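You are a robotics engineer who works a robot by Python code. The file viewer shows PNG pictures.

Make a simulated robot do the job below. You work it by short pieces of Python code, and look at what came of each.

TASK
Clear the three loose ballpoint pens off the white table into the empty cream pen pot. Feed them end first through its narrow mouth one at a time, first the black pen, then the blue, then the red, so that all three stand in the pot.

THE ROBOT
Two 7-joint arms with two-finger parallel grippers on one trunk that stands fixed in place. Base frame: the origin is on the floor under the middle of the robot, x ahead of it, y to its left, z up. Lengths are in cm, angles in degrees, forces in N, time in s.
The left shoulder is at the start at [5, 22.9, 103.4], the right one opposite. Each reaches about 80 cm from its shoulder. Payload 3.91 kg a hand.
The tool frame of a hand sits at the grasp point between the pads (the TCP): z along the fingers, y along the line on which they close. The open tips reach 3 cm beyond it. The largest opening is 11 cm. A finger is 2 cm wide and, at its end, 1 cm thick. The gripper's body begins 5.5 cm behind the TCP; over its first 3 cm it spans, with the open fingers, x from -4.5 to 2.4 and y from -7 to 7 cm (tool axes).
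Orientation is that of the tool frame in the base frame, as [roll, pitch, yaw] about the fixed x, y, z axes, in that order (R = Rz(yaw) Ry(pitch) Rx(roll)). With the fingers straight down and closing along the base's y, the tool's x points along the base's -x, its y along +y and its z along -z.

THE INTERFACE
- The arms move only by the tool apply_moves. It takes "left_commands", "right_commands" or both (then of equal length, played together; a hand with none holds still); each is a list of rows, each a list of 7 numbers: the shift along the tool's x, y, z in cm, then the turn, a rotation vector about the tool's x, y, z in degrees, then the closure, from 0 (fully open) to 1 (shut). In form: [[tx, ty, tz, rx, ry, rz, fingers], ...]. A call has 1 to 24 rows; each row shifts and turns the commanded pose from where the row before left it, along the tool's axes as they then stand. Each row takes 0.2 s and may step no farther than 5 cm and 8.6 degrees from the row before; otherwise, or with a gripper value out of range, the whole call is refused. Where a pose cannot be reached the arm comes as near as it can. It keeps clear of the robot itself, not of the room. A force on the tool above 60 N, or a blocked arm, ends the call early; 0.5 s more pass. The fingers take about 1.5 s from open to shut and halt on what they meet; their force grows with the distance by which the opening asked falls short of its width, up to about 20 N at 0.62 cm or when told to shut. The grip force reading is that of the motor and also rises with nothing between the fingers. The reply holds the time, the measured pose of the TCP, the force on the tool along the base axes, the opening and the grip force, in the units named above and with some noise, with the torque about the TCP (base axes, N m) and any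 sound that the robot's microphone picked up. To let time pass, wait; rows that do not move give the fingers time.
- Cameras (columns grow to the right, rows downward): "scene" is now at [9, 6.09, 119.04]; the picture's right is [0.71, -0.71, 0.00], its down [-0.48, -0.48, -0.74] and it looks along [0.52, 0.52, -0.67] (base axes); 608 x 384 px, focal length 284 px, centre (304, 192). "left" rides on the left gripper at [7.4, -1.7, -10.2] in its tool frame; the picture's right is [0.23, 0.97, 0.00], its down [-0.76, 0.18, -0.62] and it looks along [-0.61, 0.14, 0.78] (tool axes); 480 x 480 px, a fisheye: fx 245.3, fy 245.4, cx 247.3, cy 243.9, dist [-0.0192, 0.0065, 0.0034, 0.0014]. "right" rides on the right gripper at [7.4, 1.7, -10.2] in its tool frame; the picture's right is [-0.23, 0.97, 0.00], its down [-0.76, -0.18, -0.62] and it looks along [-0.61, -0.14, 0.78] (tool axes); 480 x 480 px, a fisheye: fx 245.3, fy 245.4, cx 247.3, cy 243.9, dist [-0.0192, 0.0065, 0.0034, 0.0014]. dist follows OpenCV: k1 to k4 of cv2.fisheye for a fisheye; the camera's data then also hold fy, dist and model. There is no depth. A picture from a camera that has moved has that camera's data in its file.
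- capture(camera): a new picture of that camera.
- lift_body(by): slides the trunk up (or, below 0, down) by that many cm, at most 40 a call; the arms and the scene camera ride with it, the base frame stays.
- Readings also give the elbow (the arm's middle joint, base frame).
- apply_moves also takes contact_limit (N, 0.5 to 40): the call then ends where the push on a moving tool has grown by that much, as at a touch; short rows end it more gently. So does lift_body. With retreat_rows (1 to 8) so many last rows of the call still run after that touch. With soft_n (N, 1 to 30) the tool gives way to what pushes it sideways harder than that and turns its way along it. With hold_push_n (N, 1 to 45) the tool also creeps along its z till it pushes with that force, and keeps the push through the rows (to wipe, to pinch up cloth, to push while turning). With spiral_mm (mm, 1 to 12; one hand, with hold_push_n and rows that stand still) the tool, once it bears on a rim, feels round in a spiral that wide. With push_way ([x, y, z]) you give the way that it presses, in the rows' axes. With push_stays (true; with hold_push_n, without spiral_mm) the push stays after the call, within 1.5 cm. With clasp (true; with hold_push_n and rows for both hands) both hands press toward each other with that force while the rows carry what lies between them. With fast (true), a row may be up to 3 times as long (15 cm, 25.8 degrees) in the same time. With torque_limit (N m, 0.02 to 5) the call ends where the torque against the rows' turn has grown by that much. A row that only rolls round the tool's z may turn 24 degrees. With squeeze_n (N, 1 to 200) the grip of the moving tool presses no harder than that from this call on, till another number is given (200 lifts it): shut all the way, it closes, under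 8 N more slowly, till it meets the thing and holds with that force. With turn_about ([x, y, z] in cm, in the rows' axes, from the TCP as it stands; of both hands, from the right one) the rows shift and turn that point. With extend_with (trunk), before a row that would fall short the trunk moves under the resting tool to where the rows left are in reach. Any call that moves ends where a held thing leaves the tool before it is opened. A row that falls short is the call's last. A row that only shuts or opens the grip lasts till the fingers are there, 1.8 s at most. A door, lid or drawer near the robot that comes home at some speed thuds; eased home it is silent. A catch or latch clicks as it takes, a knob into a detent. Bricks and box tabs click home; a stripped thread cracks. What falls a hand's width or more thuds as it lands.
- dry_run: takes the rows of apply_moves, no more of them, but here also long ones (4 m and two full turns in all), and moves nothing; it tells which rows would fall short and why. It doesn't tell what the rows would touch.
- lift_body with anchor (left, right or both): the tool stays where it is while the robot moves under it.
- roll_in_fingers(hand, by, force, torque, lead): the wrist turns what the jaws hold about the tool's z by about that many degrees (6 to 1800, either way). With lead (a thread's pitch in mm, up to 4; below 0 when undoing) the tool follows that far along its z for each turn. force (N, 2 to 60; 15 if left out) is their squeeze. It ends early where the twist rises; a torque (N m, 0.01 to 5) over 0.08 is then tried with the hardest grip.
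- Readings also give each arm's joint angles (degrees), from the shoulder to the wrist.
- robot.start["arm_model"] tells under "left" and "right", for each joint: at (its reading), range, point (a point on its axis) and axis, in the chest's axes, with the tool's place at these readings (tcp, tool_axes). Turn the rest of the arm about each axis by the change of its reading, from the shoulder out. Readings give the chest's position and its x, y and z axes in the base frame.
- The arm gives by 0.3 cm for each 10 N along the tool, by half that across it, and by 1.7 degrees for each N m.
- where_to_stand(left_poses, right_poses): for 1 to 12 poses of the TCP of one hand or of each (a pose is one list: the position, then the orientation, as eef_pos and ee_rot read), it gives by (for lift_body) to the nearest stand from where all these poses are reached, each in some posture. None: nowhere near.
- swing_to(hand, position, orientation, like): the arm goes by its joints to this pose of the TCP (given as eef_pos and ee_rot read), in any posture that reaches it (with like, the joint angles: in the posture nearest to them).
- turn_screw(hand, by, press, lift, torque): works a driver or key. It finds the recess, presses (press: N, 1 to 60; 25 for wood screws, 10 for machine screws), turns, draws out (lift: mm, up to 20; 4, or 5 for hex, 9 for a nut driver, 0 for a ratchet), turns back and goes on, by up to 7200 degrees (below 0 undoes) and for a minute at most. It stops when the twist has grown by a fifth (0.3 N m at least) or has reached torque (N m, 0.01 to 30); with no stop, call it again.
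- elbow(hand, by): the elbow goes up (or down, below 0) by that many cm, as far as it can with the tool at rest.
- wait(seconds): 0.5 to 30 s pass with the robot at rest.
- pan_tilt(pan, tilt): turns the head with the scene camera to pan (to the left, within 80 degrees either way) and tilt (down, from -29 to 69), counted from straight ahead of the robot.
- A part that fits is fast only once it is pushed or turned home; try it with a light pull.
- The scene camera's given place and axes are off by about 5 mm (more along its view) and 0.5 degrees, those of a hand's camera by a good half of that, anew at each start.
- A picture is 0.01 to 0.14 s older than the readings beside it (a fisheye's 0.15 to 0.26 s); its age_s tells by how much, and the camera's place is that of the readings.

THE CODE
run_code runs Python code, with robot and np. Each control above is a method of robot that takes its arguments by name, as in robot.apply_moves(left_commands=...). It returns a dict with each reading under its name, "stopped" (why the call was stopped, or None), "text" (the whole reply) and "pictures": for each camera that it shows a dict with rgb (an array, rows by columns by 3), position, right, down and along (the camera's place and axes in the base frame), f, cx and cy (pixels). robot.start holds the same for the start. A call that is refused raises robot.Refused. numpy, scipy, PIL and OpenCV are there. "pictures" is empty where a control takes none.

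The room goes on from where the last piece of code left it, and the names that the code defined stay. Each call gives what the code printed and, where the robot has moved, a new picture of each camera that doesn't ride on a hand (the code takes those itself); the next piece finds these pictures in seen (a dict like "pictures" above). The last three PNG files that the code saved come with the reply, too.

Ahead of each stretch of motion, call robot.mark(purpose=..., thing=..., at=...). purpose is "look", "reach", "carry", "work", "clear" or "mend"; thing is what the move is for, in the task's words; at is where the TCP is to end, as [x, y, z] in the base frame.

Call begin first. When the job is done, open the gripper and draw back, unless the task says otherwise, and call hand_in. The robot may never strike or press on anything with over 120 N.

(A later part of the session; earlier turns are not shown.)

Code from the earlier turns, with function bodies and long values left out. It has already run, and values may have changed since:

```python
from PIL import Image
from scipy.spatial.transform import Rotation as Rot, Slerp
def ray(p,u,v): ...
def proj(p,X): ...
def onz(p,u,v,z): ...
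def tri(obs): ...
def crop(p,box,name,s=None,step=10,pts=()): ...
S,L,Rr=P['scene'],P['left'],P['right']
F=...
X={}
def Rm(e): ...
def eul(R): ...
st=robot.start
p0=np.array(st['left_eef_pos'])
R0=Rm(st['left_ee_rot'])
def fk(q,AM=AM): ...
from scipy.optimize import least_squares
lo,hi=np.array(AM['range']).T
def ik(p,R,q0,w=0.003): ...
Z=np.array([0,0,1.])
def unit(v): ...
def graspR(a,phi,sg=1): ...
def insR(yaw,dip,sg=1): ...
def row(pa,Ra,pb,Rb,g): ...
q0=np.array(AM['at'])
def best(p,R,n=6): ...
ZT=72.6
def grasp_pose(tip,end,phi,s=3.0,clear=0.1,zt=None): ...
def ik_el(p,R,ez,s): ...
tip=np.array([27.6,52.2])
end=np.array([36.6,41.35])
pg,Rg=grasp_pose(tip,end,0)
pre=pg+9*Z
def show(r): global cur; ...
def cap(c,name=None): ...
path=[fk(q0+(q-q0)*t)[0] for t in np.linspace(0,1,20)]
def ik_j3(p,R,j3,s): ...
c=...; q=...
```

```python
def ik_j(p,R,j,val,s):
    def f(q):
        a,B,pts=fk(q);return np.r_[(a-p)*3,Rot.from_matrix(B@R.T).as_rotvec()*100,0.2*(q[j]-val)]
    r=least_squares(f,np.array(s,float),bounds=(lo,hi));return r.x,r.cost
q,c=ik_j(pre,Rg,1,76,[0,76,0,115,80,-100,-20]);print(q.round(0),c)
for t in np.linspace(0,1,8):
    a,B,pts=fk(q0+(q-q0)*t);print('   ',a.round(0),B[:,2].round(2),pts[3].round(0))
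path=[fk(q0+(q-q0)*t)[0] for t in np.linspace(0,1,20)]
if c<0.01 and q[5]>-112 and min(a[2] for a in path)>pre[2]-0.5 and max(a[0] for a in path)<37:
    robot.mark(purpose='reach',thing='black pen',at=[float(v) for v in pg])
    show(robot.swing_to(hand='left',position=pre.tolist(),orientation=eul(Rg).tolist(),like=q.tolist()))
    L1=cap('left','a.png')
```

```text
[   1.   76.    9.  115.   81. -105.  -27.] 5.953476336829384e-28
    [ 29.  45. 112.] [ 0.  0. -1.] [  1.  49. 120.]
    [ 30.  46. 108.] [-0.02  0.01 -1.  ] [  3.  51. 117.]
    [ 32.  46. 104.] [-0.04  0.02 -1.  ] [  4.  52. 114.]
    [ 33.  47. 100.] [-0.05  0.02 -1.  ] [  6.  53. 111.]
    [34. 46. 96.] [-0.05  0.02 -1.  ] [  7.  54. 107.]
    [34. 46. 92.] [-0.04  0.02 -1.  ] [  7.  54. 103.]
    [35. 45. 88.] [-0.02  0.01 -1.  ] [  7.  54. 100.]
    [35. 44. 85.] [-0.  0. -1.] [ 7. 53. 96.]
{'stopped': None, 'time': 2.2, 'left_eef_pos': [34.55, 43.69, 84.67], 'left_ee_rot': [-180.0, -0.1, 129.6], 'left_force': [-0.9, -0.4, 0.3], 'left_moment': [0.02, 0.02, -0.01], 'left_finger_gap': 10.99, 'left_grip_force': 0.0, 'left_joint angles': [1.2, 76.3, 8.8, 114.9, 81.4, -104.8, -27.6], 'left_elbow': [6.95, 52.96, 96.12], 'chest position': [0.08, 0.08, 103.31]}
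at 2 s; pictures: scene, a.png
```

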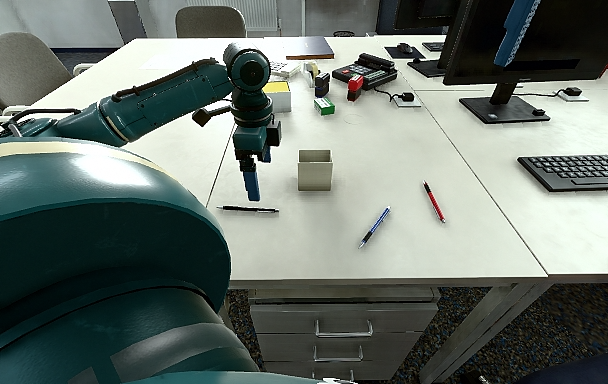

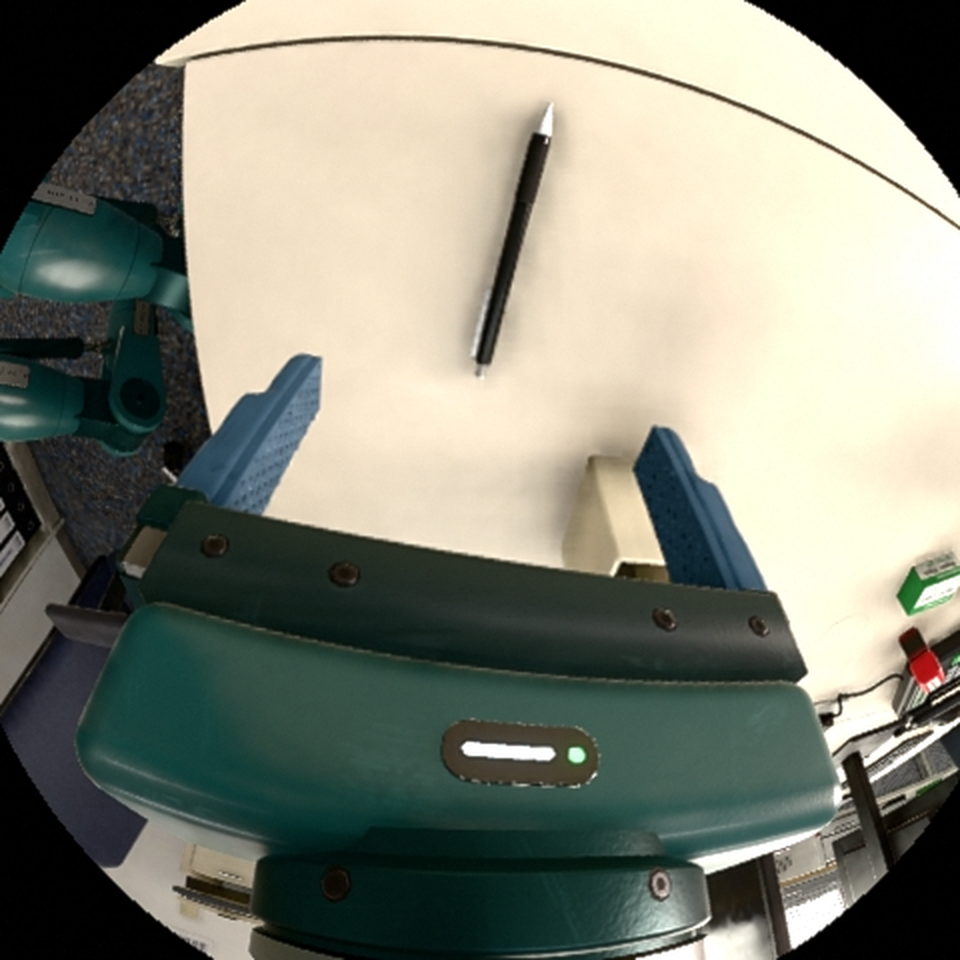

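```python
crop(L1,(215,40,305,200),'a.png',s=7)
crop(L1,(270,200,370,305),'b.png',s=9)
S1=cap('scene')
crop(S1,(215,115,340,220),'c.png',s=9)
```

```text
a.png box (215, 40, 305, 200) scale 7
b.png box (270, 200, 370, 305) scale 9
c.png box (215, 115, 340, 220) scale 9
at 2 s; pictures: a.png, b.png, c.png
```

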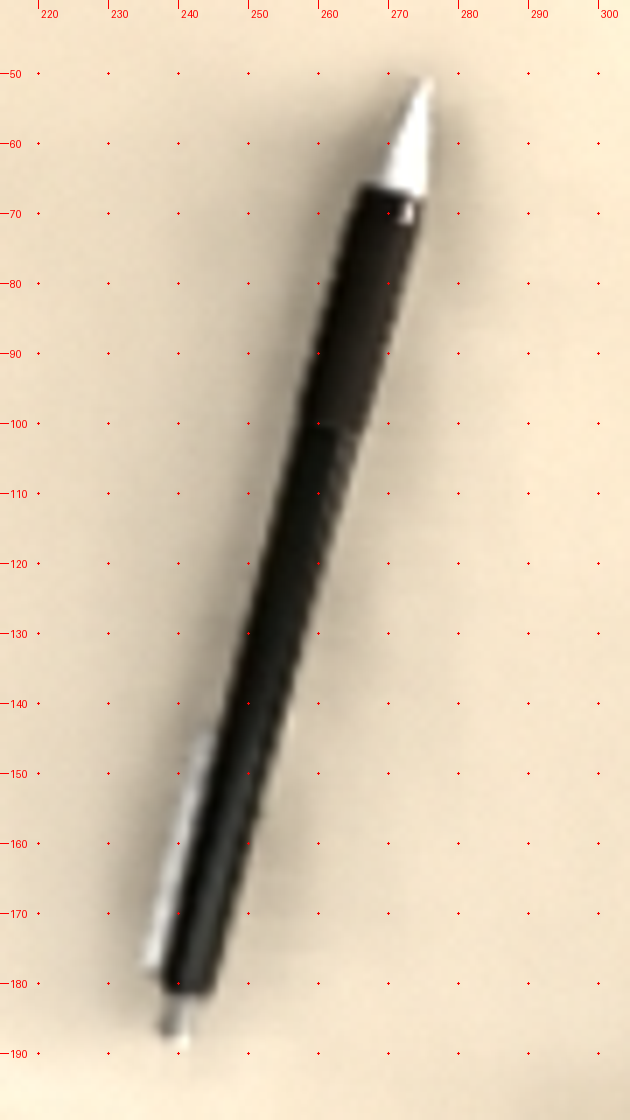

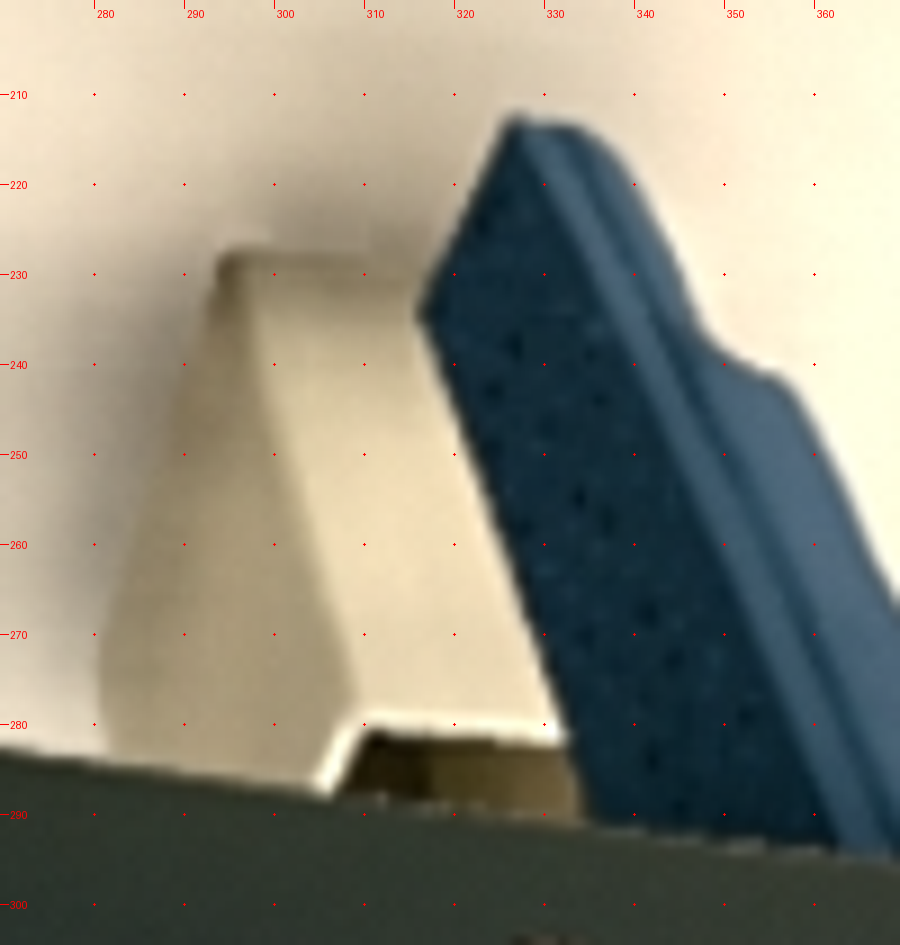

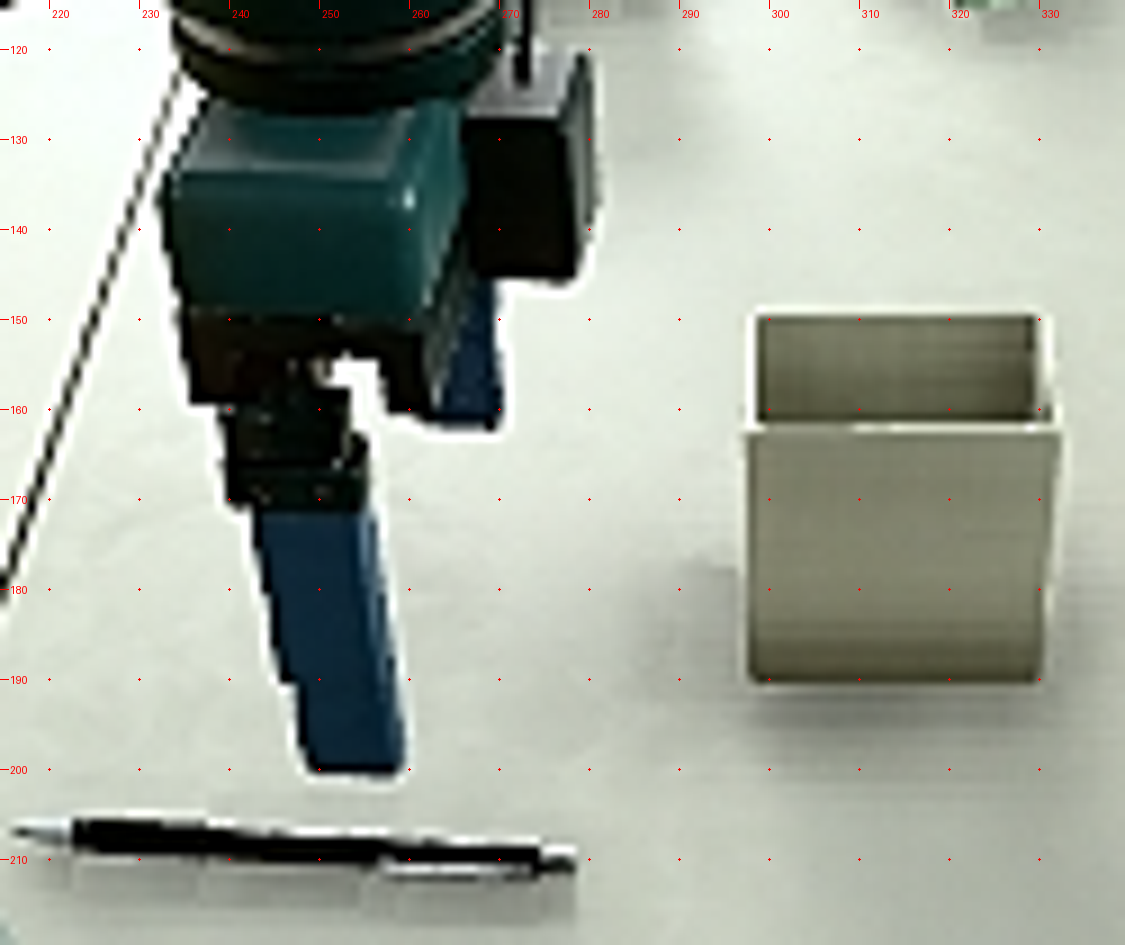

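```python
for p,n in((S,'scene'),(S1,'scene'),(L,'left'),(L1,'left'),(Rr,'right')): p['name']=n
_cap=cap
def cap(c,name=None):
    p=_cap(c,name);p['name']=c;return p
F['blk_tip'].append((L1,275.8,50.3));F['blk_end'].append((L1,239.5,188))
F['pot_NL'].append((L1,308.8,278.2));F['pot_bNL'].append((L1,294,227));F['pot_bNR'].append((L1,279.8,273))
F['blk_cone']=[(S,222.3,207.1),(L,275.5,124.3),(L1,270.6,66.8)]
F['blk_neck']=[(S,274.5,210),(L,224,147.3),(Rr,406.2,77.5),(L1,241.2,180.5)]
F['tabR']=[(S,548.5,274.5),(L,58.5,208.3),(Rr,219,208.5)]
onplane={k:.5 for k in F if k[:3] in('blk','blu','red')};onplane.update(pot_bNL=0,pot_bNR=0,tabR=0)
pr0=np.array(st['right_eef_pos']);Rr0=Rm(st['right_ee_rot'])
p1=np.array(cur['left_eef_pos']);R1=Rm(cur['left_ee_rot'])
# (pic,u,v,tool pos,tool R, sign x, y)
FT=[(L,160.5,178,p0,R0,1,-5.5),(L,159.5,204.5,p0,R0,-1,-5.5),(L,326.3,212,p0,R0,1,5.5),(L,315.8,234,p0,R0,-1,5.5),
    (Rr,342.2,174.5,pr0,Rr0,1,5.5),(Rr,343.3,203,pr0,Rr0,-1,5.5),(Rr,162.3,212,pr0,Rr0,1,-5.5),(Rr,174.3,236,pr0,Rr0,-1,-5.5),
    (S1,270,162.5,p1,R1,-1,5.5),(S1,248.6,200.7,p1,R1,1,-6.2),(S1,259.2,201.2,p1,R1,-1,-6.2)]
names=['scene','left','right']
def corr(p,c=None):
    c=CAL[p['name']] if c is None else c
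    M=np.c_[p['right'],p['down'],p['along']];M2=M@Rot.from_rotvec(np.radians(c[3:])).as_matrix()
    q=dict(p);q['position']=p['position']+M@c[:3];q['right'],q['down'],q['along']=M2.T;return q
def ba():
    global CAL,X,ZT,ZR
    ks=list(F)
    x0=np.r_[np.zeros(18),72.6,81.8,0.95,3.0,np.concatenate([tri(F[k])[0] for k in ks])]
    def f(x):
        C={n:x[6*i:6*i+6] for i,n in enumerate(names)};zt,zr,w,tz=x[18:22];r=[]
        r+=list(C['scene']/[.4,.4,.7,.4,.4,.4])+list(C['left']/.25)+list(C['right']/.25)+[(w-1)/.1,(tz-3)/.05]
        for i,k in enumerate(ks):
            Xk=x[22+3*i:25+3*i]
            for p,u,v in F[k]: r+=list((proj(corr(p,C[p['name']]),Xk)-[u,v])/.6)
            if k in onplane: r.append((Xk[2]-zt-onplane[k])/.06)
            elif k.startswith('pot_'): r.append((Xk[2]-zr)/.03)
        for p,u,v,tp,tR,sx,y in FT: r+=list((proj(corr(p,C[p['name']]),tp+tR@[sx*w,y,tz])-[u,v])/1.)
        return np.array(r)
    s=least_squares(f,x0,loss='soft_l1');x=s.x
    CAL={n:x[6*i:6*i+6] for i,n in enumerate(names)};ZT,ZR=x[18:20]
    X={k:x[22+3*i:25+3*i] for i,k in enumerate(ks)}
    sd=np.sqrt(np.diag(np.linalg.inv(s.jac.T@s.jac)))
    print('rms',np.sqrt(np.mean(s.fun**2)),'max',abs(s.fun).max(),x[18:22].round(2),sd[18:22].round(2))
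    for n in names:print(n,CAL[n].round(2))
    for k in ks:print(k,X[k].round(2))
ba()
```

```text
rms 0.6216600721615047 max 3.0223065247527288 [71.84 80.31  0.97  3.  ] [0.16 0.16 0.03 0.05]
scene [ 0.04  0.02  1.09 -0.28  0.36  0.47]
left [ 0.28  0.03 -0.68 -0.01  0.37 -0.1 ]
right [-0.34 -0.12  0.76  0.2  -0.2   0.09]
blk_tip [27.71 52.57 72.33]
blk_end [36.88 41.52 72.34]
blu_tip [40.99 22.59 72.34]
blu_end [55.32 24.57 72.34]
red_tip [69.47 23.65 72.33]
red_end [59.24 13.53 72.34]
pot_NL [44.86 43.53 80.3 ]
pot_NR [50.4  37.96 80.31]
pot_FL [48.69 47.23 80.31]
pot_FR [54.23 41.67 80.31]
pot_bNL [44.89 43.47 71.86]
pot_bNR [50.39 37.96 71.84]
blk_cone [28.76 51.24 72.34]
blk_neck [36.31 42.17 72.33]
tabR [60.94 -5.59 71.83]
at 2 s; pictures: none, as the robot has not moved
```

```python
ZT_obs=None
def ba():
    global CAL,X,ZT,ZR
    ks=list(F)
    x0=np.r_[np.zeros(18),72.,80.5,0.95,3.0,np.concatenate([tri(F[k])[0] for k in ks])]
    def f(x):
        C={n:x[6*i:6*i+6] for i,n in enumerate(names)};zt,zr,w,tz=x[18:22];r=[]
        hp=[.25,.25,.7,.3,.3,.3]
        r+=list(C['scene']/[.4,.4,1.2,.4,.4,.4])+list(C['left']/hp)+list(C['right']/hp)+[(w-1)/.1,(tz-3)/.05]
        if ZT_obs: r.append((zt-ZT_obs)/.04)
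        for i,k in enumerate(ks):
            Xk=x[22+3*i:25+3*i]
            for p,u,v in F[k]: r+=list((proj(corr(p,C[p['name']]),Xk)-[u,v])/.6)
            if k in onplane: r.append((Xk[2]-zt-onplane[k])/.06)
            elif k.startswith('pot_'): r.append((Xk[2]-zr)/.03)
        for p,u,v,tp,tR,sx,y in FT: r+=list((proj(corr(p,C[p['name']]),tp+tR@[sx*w,y,tz])-[u,v])/1.)
        return np.array(r)
    s=least_squares(f,x0,loss='soft_l1');x=s.x
    CAL={n:x[6*i:6*i+6] for i,n in enumerate(names)};ZT,ZR=x[18:20]
    X={k:x[22+3*i:25+3*i] for i,k in enumerate(ks)}
    sd=np.sqrt(np.diag(np.linalg.inv(s.jac.T@s.jac)))
    print('rms',np.sqrt(np.mean(s.fun**2)),'max',abs(s.fun).max(),x[18:22].round(2),sd[18:22].round(2))
    for n in names:print(n,CAL[n].round(2))
    for k in ks:print(k,X[k].round(2))
ba()
c1=corr(L1)
print('dia',np.linalg.norm(onz(c1,252.2,120,ZT+.5)-onz(c1,260,122,ZT+.5)),'clip',[ (R1.T@(onz(c1,u,v,ZT+.4)-p1)).round(2) for u,v in[(242.5,143.5),(235,177.5),(275.8,50.3),(239.5,188),(247.5,170)]])
print('pot corner in tool',R1.T@(X['pot_NL']-p1))
```

```text
rms 0.5217810607200762 max 1.4657068156678104 [71.86 80.31  0.97  3.  ] [0.16 0.16 0.03 0.05]
scene [ 0.03  0.03  1.12 -0.27  0.35  0.48]
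left [ 0.27  0.03 -0.7  -0.02  0.39 -0.1 ]
right [-0.34 -0.11  0.78  0.24 -0.18  0.12]
blk_tip [27.7  52.57 72.35]
blk_end [36.87 41.53 72.36]
blu_tip [40.98 22.6  72.35]
blu_end [55.29 24.58 72.36]
red_tip [69.44 23.67 72.35]
red_end [59.21 13.55 72.35]
pot_NL [44.86 43.53 80.31]
pot_NR [50.39 37.97 80.31]
pot_FL [48.69 47.24 80.32]
pot_FR [54.22 41.68 80.32]
pot_bNL [44.88 43.48 71.88]
pot_bNR [50.38 37.98 71.86]
blk_cone [28.74 51.24 72.36]
blk_neck [36.3  42.18 72.35]
tabR [60.91 -5.55 71.85]
dia 0.7451592572126363 clip [array([ 1.57, -0.34, 12.42]), array([-2.14, -0.28, 12.41]), array([11.18,  0.39, 12.43]), array([-3.2 ,  0.43, 12.41]), array([-1.04,  0.77, 12.41])]
pot corner in tool [-6.69803466  7.84208893  4.3510653 ]
at 2 s; pictures: none, as the robot has not moved
```

```python
def now(): return np.array(cur['left_eef_pos']),Rm(cur['left_ee_rot'])
def G(w): return float(np.clip(1-w/11,0,1))
def rows_of(W,start=None):
    p,R=start or now();out=[]
    for pb,Rb,g in W:
        out.append([float(v) for v in row(p,R,np.array(pb),Rb,g)]);p,R=np.array(pb),Rb
    return out
def slerp(Ra,Rb,t): return Ra@Rot.from_rotvec(Rot.from_matrix(Ra.T@Rb).as_rotvec()*t).as_matrix()
def ease(n,a=2):
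    v=np.array([min(1,(i+.7)/a,(n-i-.3)/a) for i in range(n)]);return np.cumsum(v)/v.sum()
def line(pb,Rb,g,n,start=None):
    p,R=start or now();return [(p+(pb-p)*t,slerp(R,Rb,t),g) for t in ease(n)]
pg,Rg=grasp_pose(X['blk_tip'],X['blk_end'],0,s=3.4,clear=0.0)
pg=pg-0.18*Rg[:,1]
robot.mark(purpose='reach',thing='black pen',at=pg.tolist())
show(robot.apply_moves(left_commands=rows_of(line(pg+0.7*Z,Rg,G(3.2),6))))
if not cur['stopped']:
    show(robot.apply_moves(left_commands=[[0,0,.16,0,0,0,G(3.2)]]*7,contact_limit=2.5))
L2=cap('left','a.png')
```

```text
{'stopped': None, 'time': 3.9, 'left_eef_pos': [34.57, 44.01, 75.53], 'left_ee_rot': [-180.0, -0.2, 129.6], 'left_force': [0.0, 0.6, -0.5], 'left_moment': [-0.02, 0.03, 0.03], 'left_finger_gap': 3.23, 'left_grip_force': 0.0, 'left_joint angles': [-7.4, 72.8, 2.8, 112.2, 72.3, -92.2, -30.2], 'left_elbow': [5.59, 52.63, 93.94], "left joints allow a turn about the tool's z of": [140.0, -210.0], 'chest position': [0.08, 0.08, 103.31]}
["left joints allow a turn about the tool's z of: [140.0, -210.0]"]
{'stopped': "stopped in row 6 (left hand): the force on the tool changed by as much as was asked; the commanded pose now lies on the row's line, as far along as the tool got", 'time': 5.7, 'left_eef_pos': [34.64, 43.97, 74.98], 'left_ee_rot': [-180.0, -0.2, 129.6], 'left_force': [0.0, -0.2, 0.9], 'left_moment': [-0.01, 0.03, 0.0], 'left_finger_gap': 3.24, 'left_grip_force': 0.2, 'left_joint angles': [-7.0, 72.4, 1.8, 111.6, 71.6, -91.6, -30.5], 'left_elbow': [5.98, 52.4, 94.05], "left joints allow a turn about the tool's z of": [140.0, -210.0], 'chest position': [0.08, 0.08, 103.31]}
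["left joints allow a turn about the tool's z of: [140.0, -210.0]", "stopped in row 6 (left hand): the force on the tool changed by as much as was asked; the commanded pose now lies on the row's line, as far along as the tool got"]
at 6 s; pictures: scene, a.png
```

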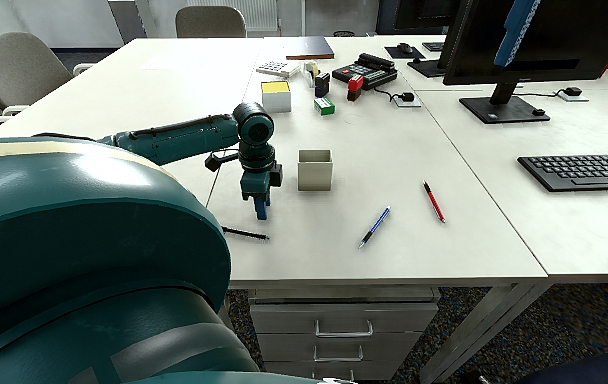

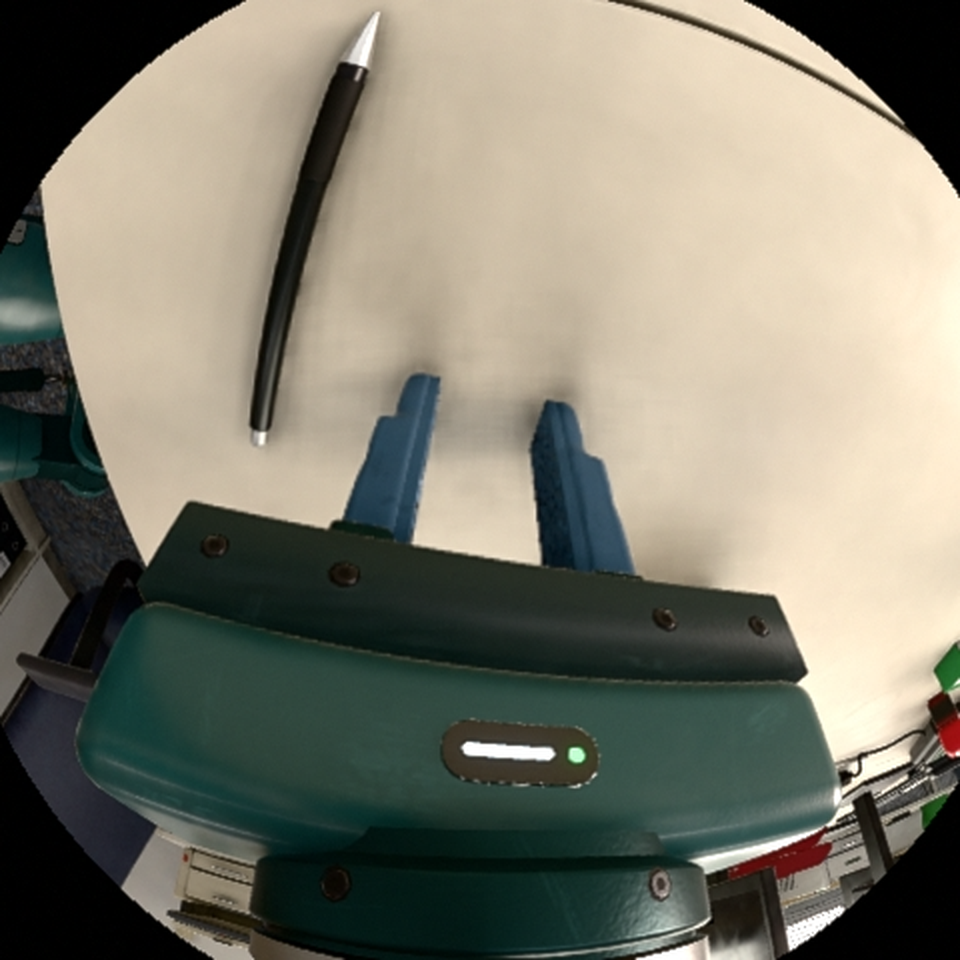

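```python
ZT_obs=71.98; ba()
L2=cap('left');S2=cap('scene');R2=cap('right','c.png')
crop(L2,(105,0,300,235),'a.png',s=5)
crop(S2,(205,135,455,260),'b.png',s=6)
```

```text
rms 0.5252255676411275 max 1.478676934366566 [71.97 80.4   0.97  2.99] [0.04 0.11 0.03 0.05]
scene [ 0.02  0.02  1.15 -0.22  0.33  0.47]
left [ 0.26  0.04 -0.73 -0.03  0.41 -0.09]
right [-0.36 -0.09  0.77  0.29 -0.11  0.14]
blk_tip [27.7  52.56 72.46]
blk_end [36.84 41.55 72.47]
blu_tip [40.94 22.64 72.47]
blu_end [55.23 24.62 72.48]
red_tip [69.36 23.72 72.47]
red_end [59.13 13.61 72.47]
pot_NL [44.81 43.55 80.39]
pot_NR [50.35 37.99 80.4 ]
pot_FL [48.65 47.26 80.4 ]
pot_FR [54.17 41.7  80.4 ]
pot_bNL [44.83 43.5  71.99]
pot_bNR [50.32 38.01 71.97]
blk_cone [28.74 51.24 72.47]
blk_neck [36.27 42.21 72.46]
tabR [60.82 -5.44 71.96]
a.png box (105, 0, 300, 235) scale 5
b.png box (205, 135, 455, 260) scale 6
at 6 s; pictures: c.png, a.png, b.png
```

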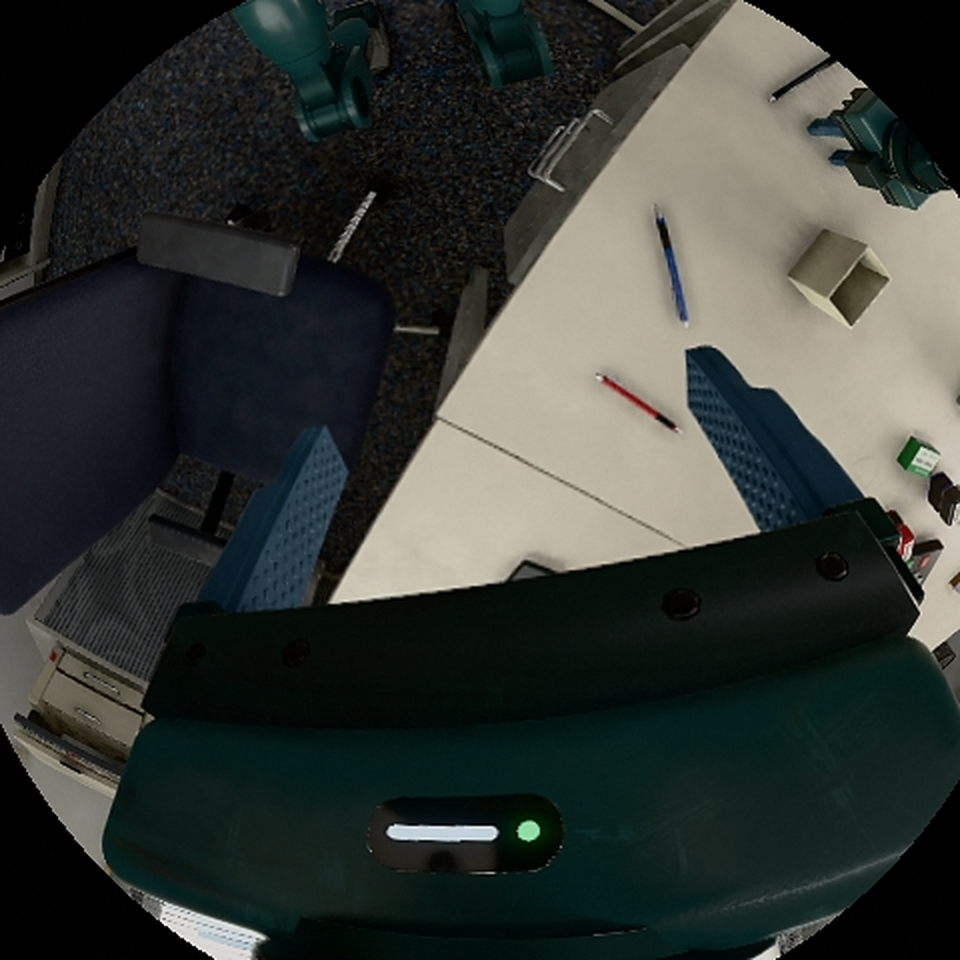

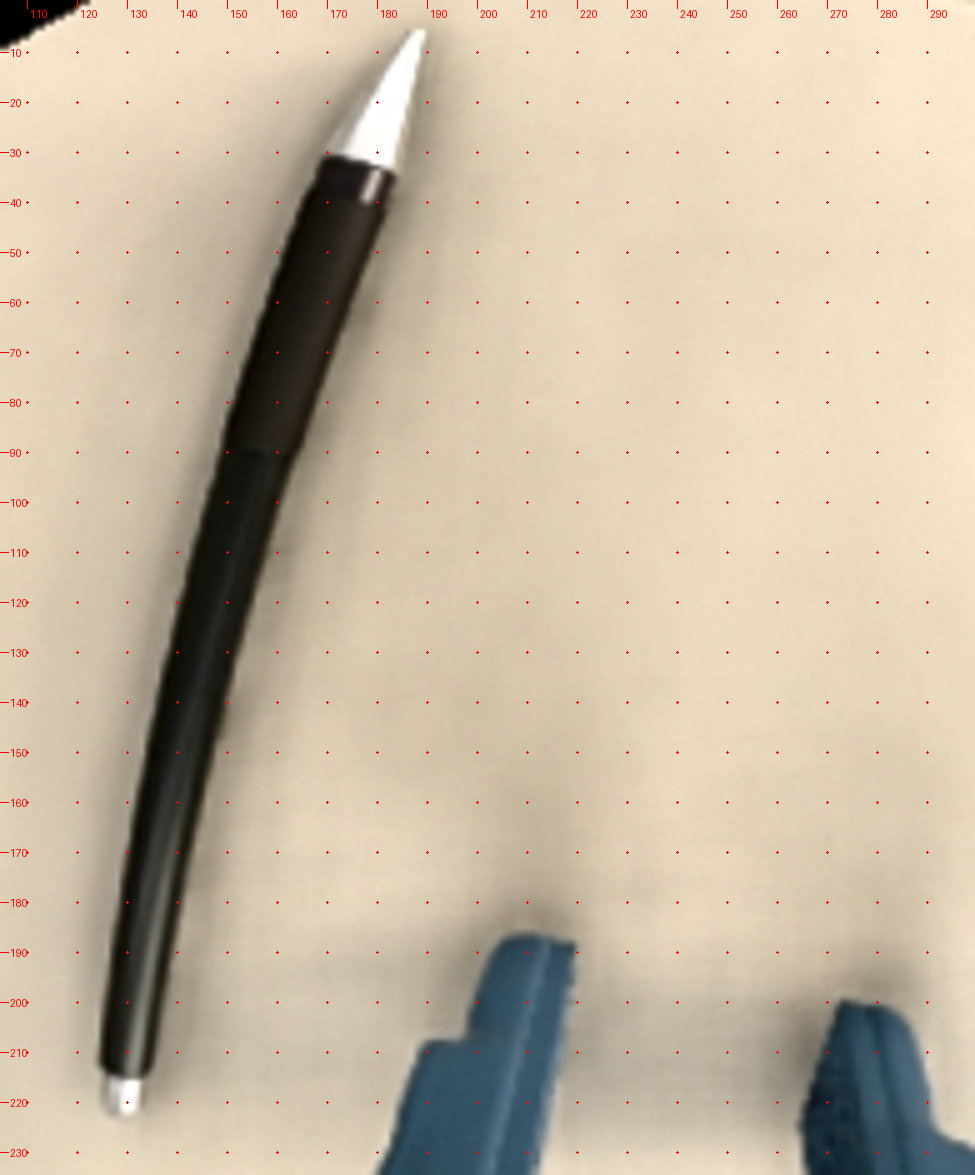

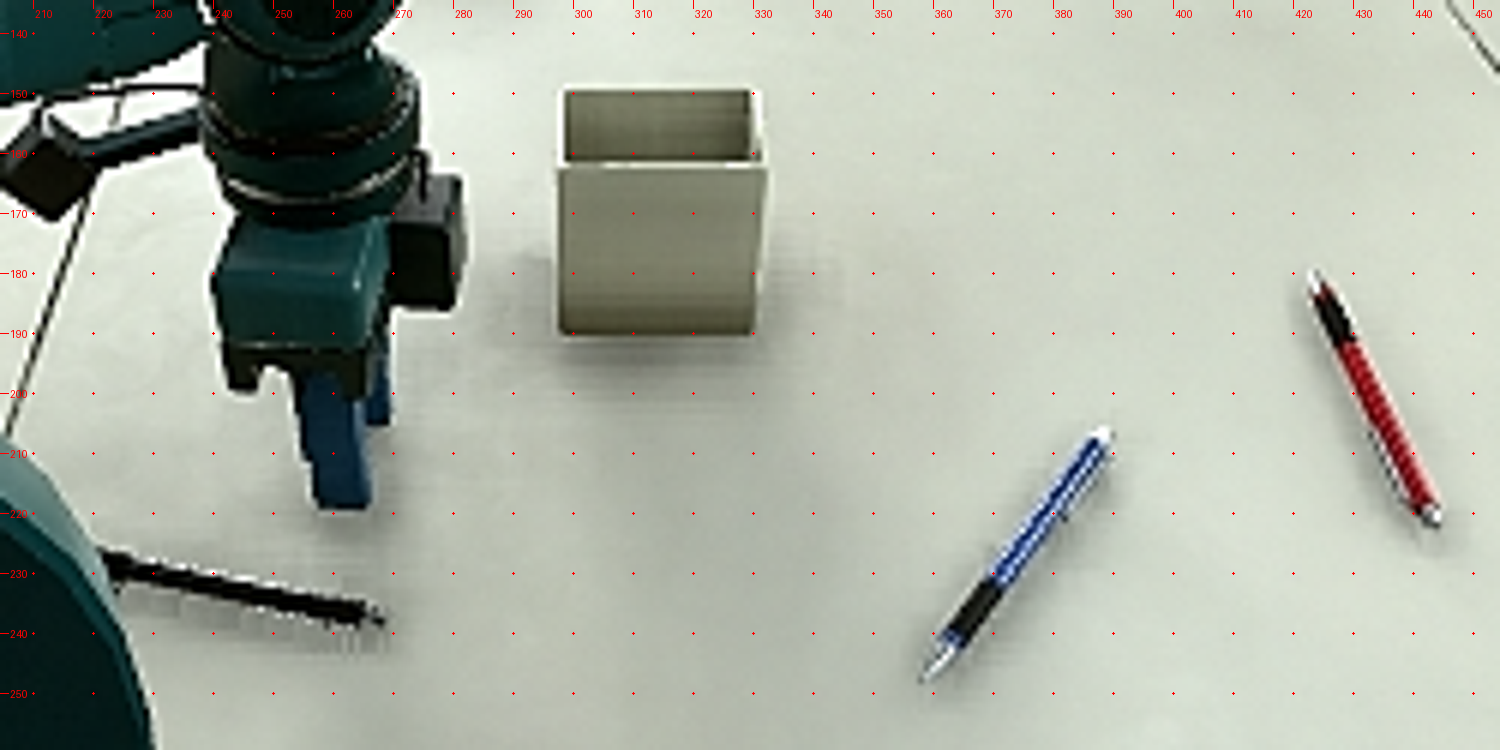

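```python
c2=corr(L2)
tip=onz(c2,188.8,5.5,ZT+.47);end=onz(c2,128.6,220.5,ZT+.47)
print(tip,end,np.linalg.norm(tip-end),onz(corr(S2),268.5,238,ZT+.47))
pg,Rg=grasp_pose(tip,end,0,s=3.4,clear=0.1);pg=pg-0.15*Rg[:,1]
p,R=now();g=G(3.2)
W=[]
for t,h in [(0,.8),(.08,2.4),(.35,3.4),(.7,3.5),(.95,3),(1,2),(1,1.0),(1,.35),(1,0)]:
    W.append((p+(pg-p)*t+h*Z,slerp(R,Rg,t),g))
rows=rows_of(W);d=robot.dry_run(left_commands=rows)['text'];print(d,pg)
if d.startswith('every'):
    robot.mark(purpose='mend',thing='black pen',at=pg.tolist())
    show(robot.apply_moves(left_commands=rows))
    L3=cap('left','a.png')
```

```text
[23.24045654 49.37138544 72.44232313] [30.35558411 37.16954543 72.44232313] 14.124798761356967 [30.24500798 37.17614415 72.44232313]
every row is in reach [28.51331292 40.03110739 75.07232313]
{'stopped': None, 'time': 7.8, 'left_eef_pos': [28.52, 40.1, 75.02], 'left_ee_rot': [179.9, 0.4, 120.2], 'left_force': [-0.8, 0.1, 0.9], 'left_moment': [0.0, 0.03, 0.04], 'left_finger_gap': 3.24, 'left_grip_force': 0.1, 'left_joint angles': [-28.6, 64.5, 22.1, 127.5, 67.1, -96.2, -34.7], 'left_elbow': [0.35, 51.25, 91.26], "left joints allow a turn about the tool's z of": [140.0, -210.0], 'chest position': [0.07, 0.07, 103.31]}
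["left joints allow a turn about the tool's z of: [140.0, -210.0]"]
at 8 s; pictures: scene, a.png
```

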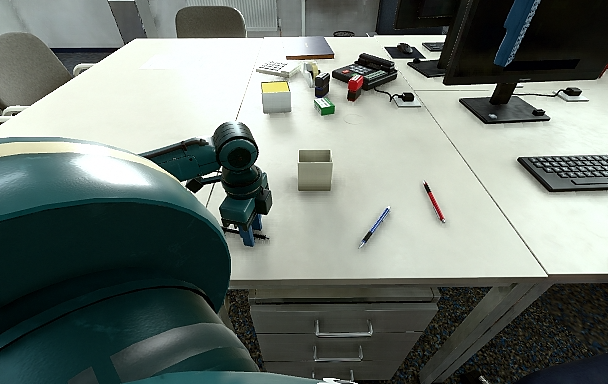

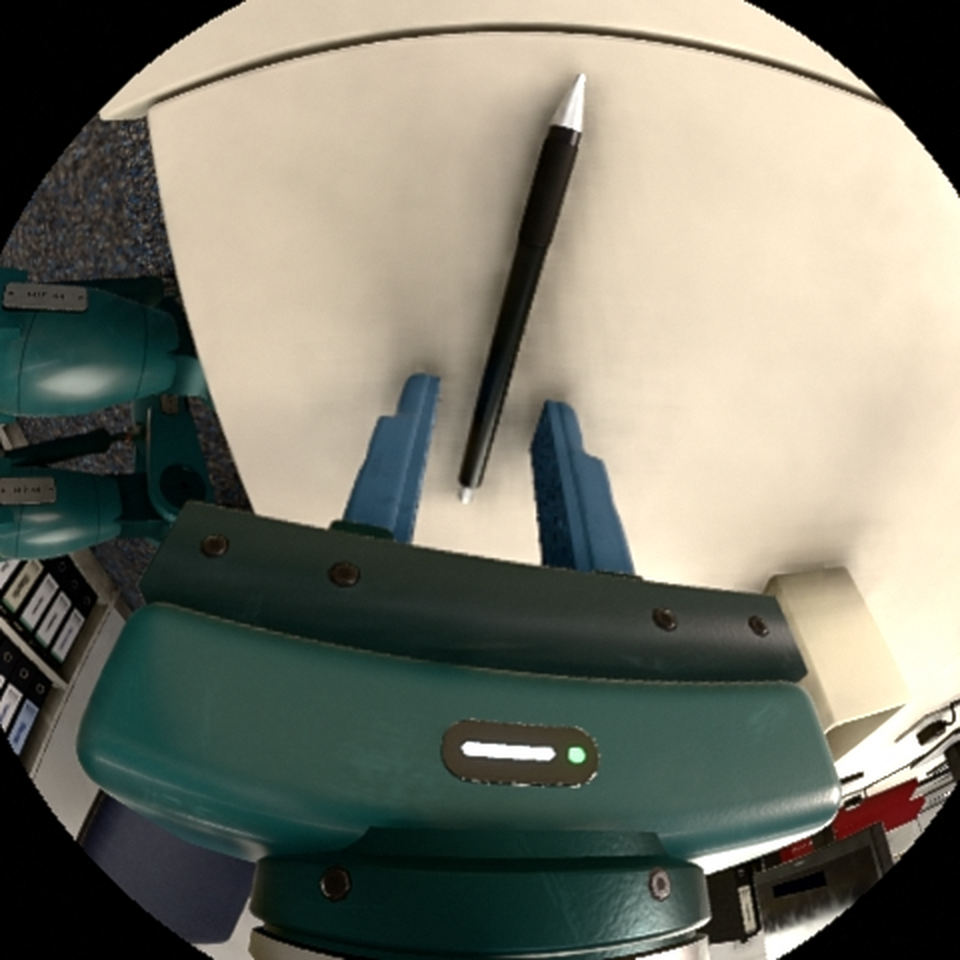

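```python
robot.mark(purpose='reach',thing='black pen',at=pg.tolist())
show(robot.apply_moves(left_commands=[[0,0,0,0,0,0,1]],squeeze_n=15))
L4=cap('left');crop(L4,(195,25,325,265),'a.png',s=5)
S4=cap('scene');R4=cap('right')
crop(R4,(340,0,460,110),'b.png',s=8)
```

```text
{'stopped': None, 'time': 9.2, 'left_eef_pos': [28.52, 40.09, 75.02], 'left_ee_rot': [-180.0, 0.3, 120.4], 'left_force': [0.3, -0.2, 0.3], 'left_mean force': [-0.58, -0.11, 1.0], 'left_moment': [-0.02, 0.03, 0.0], 'left_finger_gap': 0.76, 'left_grip_force': 14.6, 'left_joint angles': [-28.5, 64.6, 21.9, 127.4, 67.2, -96.3, -34.3], 'left_elbow': [0.35, 51.25, 91.26], "left joints allow a turn about the tool's z of": [140.0, -210.0], 'chest position': [0.08, 0.08, 103.31]}
["left joints allow a turn about the tool's z of: [140.0, -210.0]"]
a.png box (195, 25, 325, 265) scale 5
b.png box (340, 0, 460, 110) scale 8
at 9 s; pictures: scene, a.png, b.png
```

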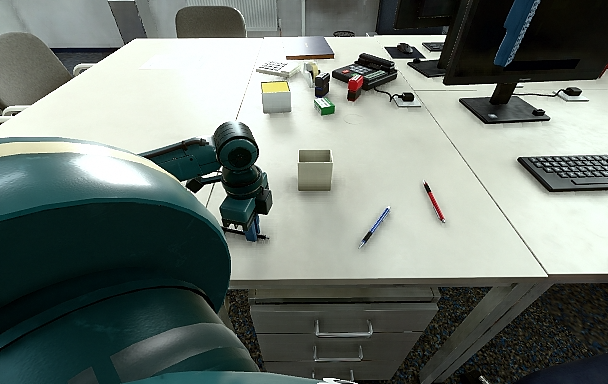

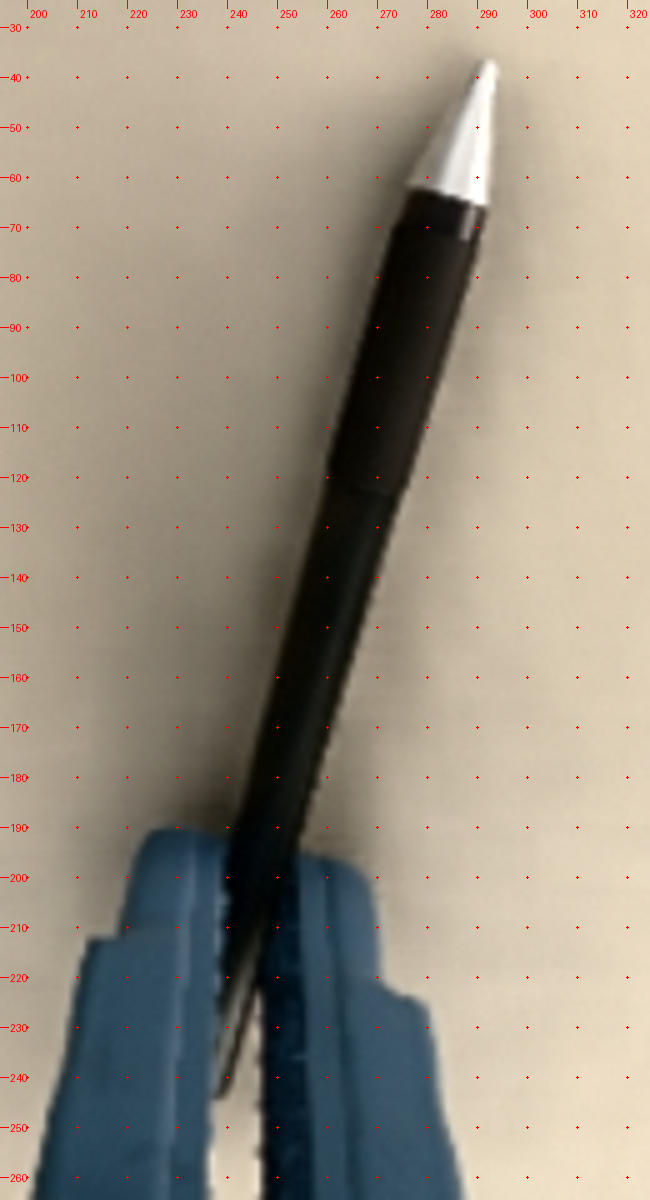

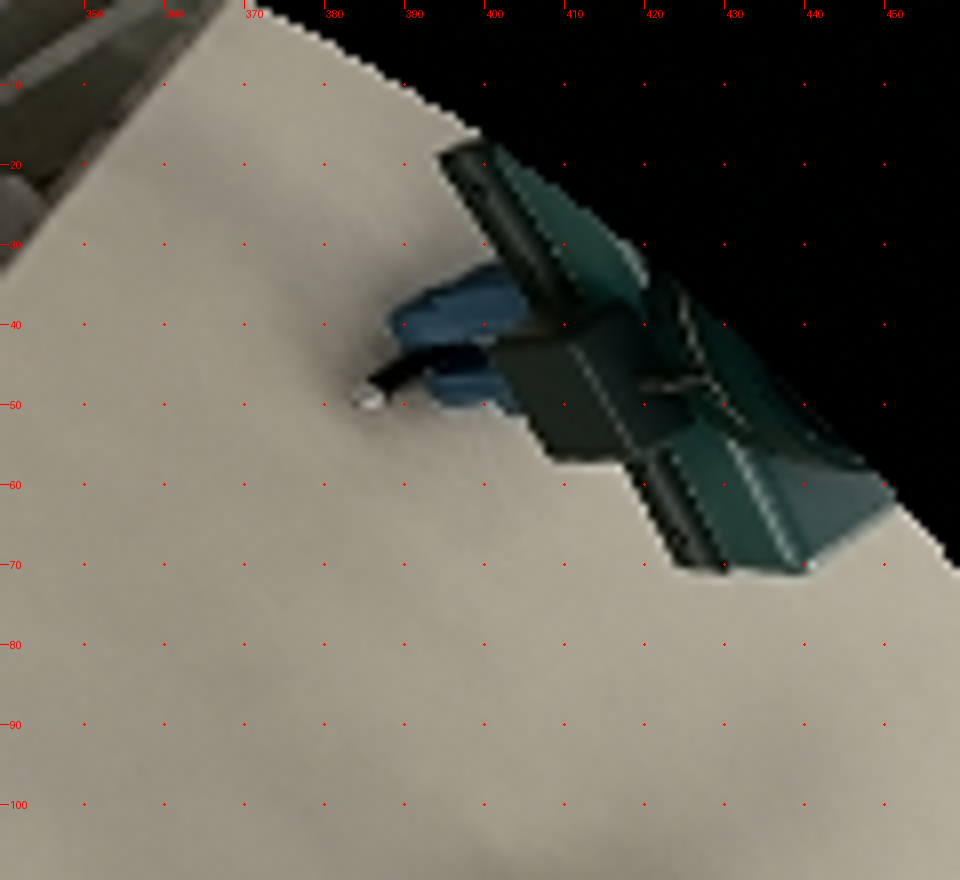

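```python
p,R=now()
tipT=R.T@(onz(corr(L4),292.7,36.3,ZT+.42)-p);print('tip in tool',tipT)
gripT=np.array([0,0,2.4])
C=np.mean([X['pot_'+k] for k in('NL','NR','FL','FR')],0)
U=unit((X['pot_NR']+X['pot_FR']-X['pot_NL']-X['pot_FL'])*[1,1,0]);V=np.cross(Z,U)
HU,HV=3.67,2.41
print(C,U,V)
def place_pose(tipT,gripT,su,sv,yaw,ztip,dt=(2.0,1.7),dr=(.75,.75)):
    t=C+su*U*(HU-dt[0])+sv*V*(HV-dt[1]);t[2]=ZT+.3
    r=C+su*U*(HU-dr[0])+sv*V*(HV-dr[1])
    a=unit(t-r);h=np.array([np.cos(np.radians(yaw)),np.sin(np.radians(yaw)),0])
    z=unit(h-a*(a@h));Wm=np.c_[a,np.cross(z,a),z]
    at=unit(tipT-gripT);zt=unit(Z-at*at[2]);Tm=np.c_[at,np.cross(zt,at),zt]
    R=Wm@Tm.T;t[2]=ztip
    return t-R@tipT,R
def potdist(P):
    d=P-C;q=np.c_[abs(d@U)-3.93,abs(d@V)-2.67,d[:,2]];return np.linalg.norm(np.maximum(q,0),axis=1).min()
hand=np.array([[x,y,z] for x in(-4.5,-1,2.4) for y in np.linspace(-7,7,7) for z in(-5.5,-9)]+[[x,y,z] for x in(-1,1) for y in(-2.5,0,2.5) for z in(3,0,-3)]+[[7.4+x,-1.7+y,-10.2+z] for x in(-2,3.5) for y in(-2.5,2.5) for z in(-3.5,1.5)])
def check(W,tipT=None):
    q=np.array(cur['left_joint angles'])
    for (p,R,g),r in zip(W,rows_of(W)):
        q,e=ik(p,R,q);H=p+hand@R.T;s=''
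        if tipT is not None:
            Pn=p+np.array([gripT+(tipT-gripT)*t for t in np.linspace(-.3,1,10)])@R.T
            s='tip %s pen-pot %.1f'%(Pn[-1].round(1),potdist(Pn))
        print(p.round(1),'st %.1f %.1f'%(np.linalg.norm(r[:3]),np.linalg.norm(r[3:6])),s,'hand-pot %.1f z %.1f'%(potdist(H),H[:,2].min()),q.round(0),round(e,1),fk(q)[2][3].round(0))
    print(robot.dry_run(left_commands=rows_of(W))['text'])
def bez(Ps,t):
    Ps=[np.array(p,float) for p in Ps]
    while len(Ps)>1: Ps=[a+(b-a)*t for a,b in zip(Ps[:-1],Ps[1:])]
    return Ps[0]
pa,Ra=place_pose(tipT,gripT,-1,1,30,ZR+2)
ang=np.linalg.norm(Rot.from_matrix(R.T@Ra).as_rotvec(degrees=True));print(ang)
t0=p+R@tipT;t1=pa+Ra@tipT
n=18;ts=ease(n,2.5);tr=np.r_[0,ease(n-1,2)]
W=[]
for a,b in zip(ts,tr):
    Rk=slerp(R,Ra,b);W.append((bez([p,p+[3,0,13],pa+[-8,-2,2.5],pa],a),Rk,1))
check(W,tipT)
```

```text
tip in tool [10.818418    0.22070706  2.57106727]
[49.49632568 42.62410882 80.39933104] [ 0.70513627 -0.70907181  0.        ] [ 0.70907181  0.70513627 -0.        ]
123.28616330907604
[28.7 40.1 75.7] st 0.7 0.0 tip [23.4 49.5 73.1] pen-pot 15.9 hand-pot 8.7 z 72.7 [-28.  65.  23. 128.  68. -97. -34.] 0.0 [ 1. 51. 92.]
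[29.1 40.1 77.3] st 1.7 2.8 tip [23.6 49.3 74.4] pen-pot 15.3 hand-pot 8.8 z 74.2 [-28.  64.  26. 129.  70. -99. -33.] 0.0 [ 1. 51. 91.]
[29.8 40.2 79.6] st 2.4 6.8 tip [23.9 48.9 75.9] pen-pot 14.2 hand-pot 9.7 z 76.3 [ -27.   61.   32.  131.   71. -100.  -30.] 0.0 [ 0. 51. 90.]
[30.6 40.4 81.7] st 2.3 8.0 tip [24.4 48.4 77.1] pen-pot 13.0 hand-pot 11.4 z 78.3 [ -26.   58.   37.  132.   71. -100.  -27.] 0.0 [-0. 50. 89.]
[31.4 40.6 83.7] st 2.2 8.0 tip [25.1 47.8 78.1] pen-pot 11.9 hand-pot 10.3 z 80.1 [-25.  55.  41. 134.  71. -99. -24.] 0.0 [-1. 49. 88.]
[32.4 40.9 85.5] st 2.1 8.0 tip [26.  47.3 79. ] pen-pot 11.2 hand-pot 9.7 z 81.9 [-23.  53.  44. 135.  70. -98. -20.] 0.0 [-0. 49. 87.]
[33.4 41.2 87.1] st 2.0 8.0 tip [27.2 46.7 79.8] pen-pot 11.0 hand-pot 9.6 z 83.6 [-21.  51.  45. 136.  68. -96. -17.] 0.0 [-0. 48. 86.]
[34.5 41.5 88.6] st 1.9 8.0 tip [28.5 46.2 80.5] pen-pot 11.0 hand-pot 9.8 z 85.1 [-19.  49.  46. 136.  66. -93. -13.] 0.0 [ 0. 47. 85.]
[35.6 41.9 89.9] st 1.8 8.0 tip [30.1 45.8 81.1] pen-pot 11.0 hand-pot 10.3 z 86.6 [-17.  47.  46. 137.  62. -90.  -8.] 0.0 [ 0. 47. 84.]
[36.8 42.3 91.1] st 1.7 8.0 tip [32.  45.4 81.6] pen-pot 10.6 hand-pot 10.3 z 87.9 [-15.  45.  45. 138.  58. -87.  -4.] 0.0 [ 1. 46. 83.]
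[38.1 42.7 92. ] st 1.6 8.0 tip [33.9 45.  81.9] pen-pot 9.8 hand-pot 10.3 z 87.5 [-13.  43.  43. 138.  52. -83.   1.] 0.0 [ 2. 45. 82.]
[39.4 43.1 92.7] st 1.6 8.0 tip [36.1 44.7 82.2] pen-pot 8.5 hand-pot 10.5 z 87.1 [-11.  40.  40. 139.  45. -80.   5.] 0.0 [ 2. 44. 81.]
[40.7 43.5 93.3] st 1.5 8.0 tip [38.4 44.5 82.4] pen-pot 6.8 hand-pot 10.8 z 86.6 [ -8.  37.  37. 138.  37. -76.   9.] 0.0 [ 3. 43. 79.]
[42.1 44.  93.6] st 1.5 8.0 tip [40.9 44.3 82.6] pen-pot 4.6 hand-pot 11.2 z 86.0 [ -5.  33.  33. 138.  27. -72.  14.] 0.0 [ 5. 41. 78.]
[43.6 44.4 93.7] st 1.5 8.0 tip [43.4 44.2 82.6] pen-pot 2.7 hand-pot 11.6 z 85.3 [ -2.  28.  29. 136.  18. -68.  17.] 0.0 [ 6. 38. 76.]
[45.  44.8 93.6] st 1.5 8.0 tip [46.  44.3 82.5] pen-pot 2.1 hand-pot 10.6 z 84.3 [  1.  22.  25. 134.   8. -63.  21.] 0.0 [ 7. 35. 75.]
[46.  45.1 93.4] st 1.1 6.8 tip [48.  44.3 82.4] pen-pot 2.0 hand-pot 8.7 z 83.5 [  4.  16.  23. 131.  -1. -58.  24.] 0.0 [ 9. 32. 74.]
[46.5 45.2 93.2] st 0.5 2.8 tip [48.8 44.3 82.4] pen-pot 2.0 hand-pot 7.9 z 83.2 [  4.  14.  23. 130.  -5. -56.  25.] 0.0 [ 9. 31. 74.]
every row is in reach
at 9 s; pictures: scene
```

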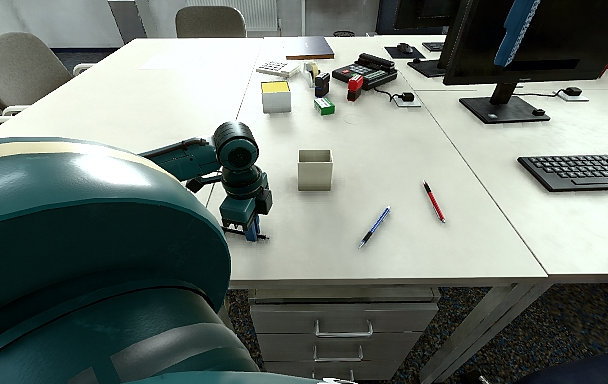

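```python
def track(q,W,n=3):
    q=np.array(q,float);p,R,_=fk(q);out=[]
    for pb,Rb,g in W:
        for t in np.arange(1,n+1)/n: q,e=ik(p+(pb-p)*t,slerp(R,Rb,t),q)
        p,R=pb,Rb;out.append((q,e))
    return out
Q=[[1.2,76.3,8.8,114.9,81.4,-104.8,-27.6],[-7.4,72.8,2.8,112.2,72.3,-92.2,-30.2],[-28.6,64.5,22.1,127.5,67.1,-96.2,-34.7]]
for a,b in zip(Q[:-1],Q[1:]):
    pb,Rb,_=fk(b);print(track(a,[(pb,Rb,0)],10)[0][0].round(1),b)
def armclear(q):
    pts=fk(q)[2];P_=np.array([pts[3]+(pts[5]-pts[3])*t for t in np.linspace(0,1,15)])
    out=np.maximum((55.4-P_[:,0]-P_[:,1])/1.414,0);up=np.maximum(P_[:,2]-ZT,0);return np.hypot(out,up).min()
for q,e in track(cur['left_joint angles'],W+[(pa-10*Z,Ra,1)])[-3:]: print(q.round(0),fk(q)[2][3].round(0),armclear(q))
```

```text
[ -6.8  69.7   4.4 112.2  70.2 -95.2 -31.2] [-7.4, 72.8, 2.8, 112.2, 72.3, -92.2, -30.2]
[-29.3  65.2  22.3 127.5  67.5 -95.4 -34.4] [-28.6, 64.5, 22.1, 127.5, 67.1, -96.2, -34.7]
[  3.  17.  23. 131.  -1. -58.  25.] [ 8. 33. 74.] 9.09287317227282
[  4.  15.  22. 130.  -5. -56.  26.] [ 9. 32. 74.] 9.140299848639138
[ -6.   6.  23. 121. -11. -35.  29.] [ 4. 27. 73.] 8.231713774154375
at 9 s; pictures: none, as the robot has not moved
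```

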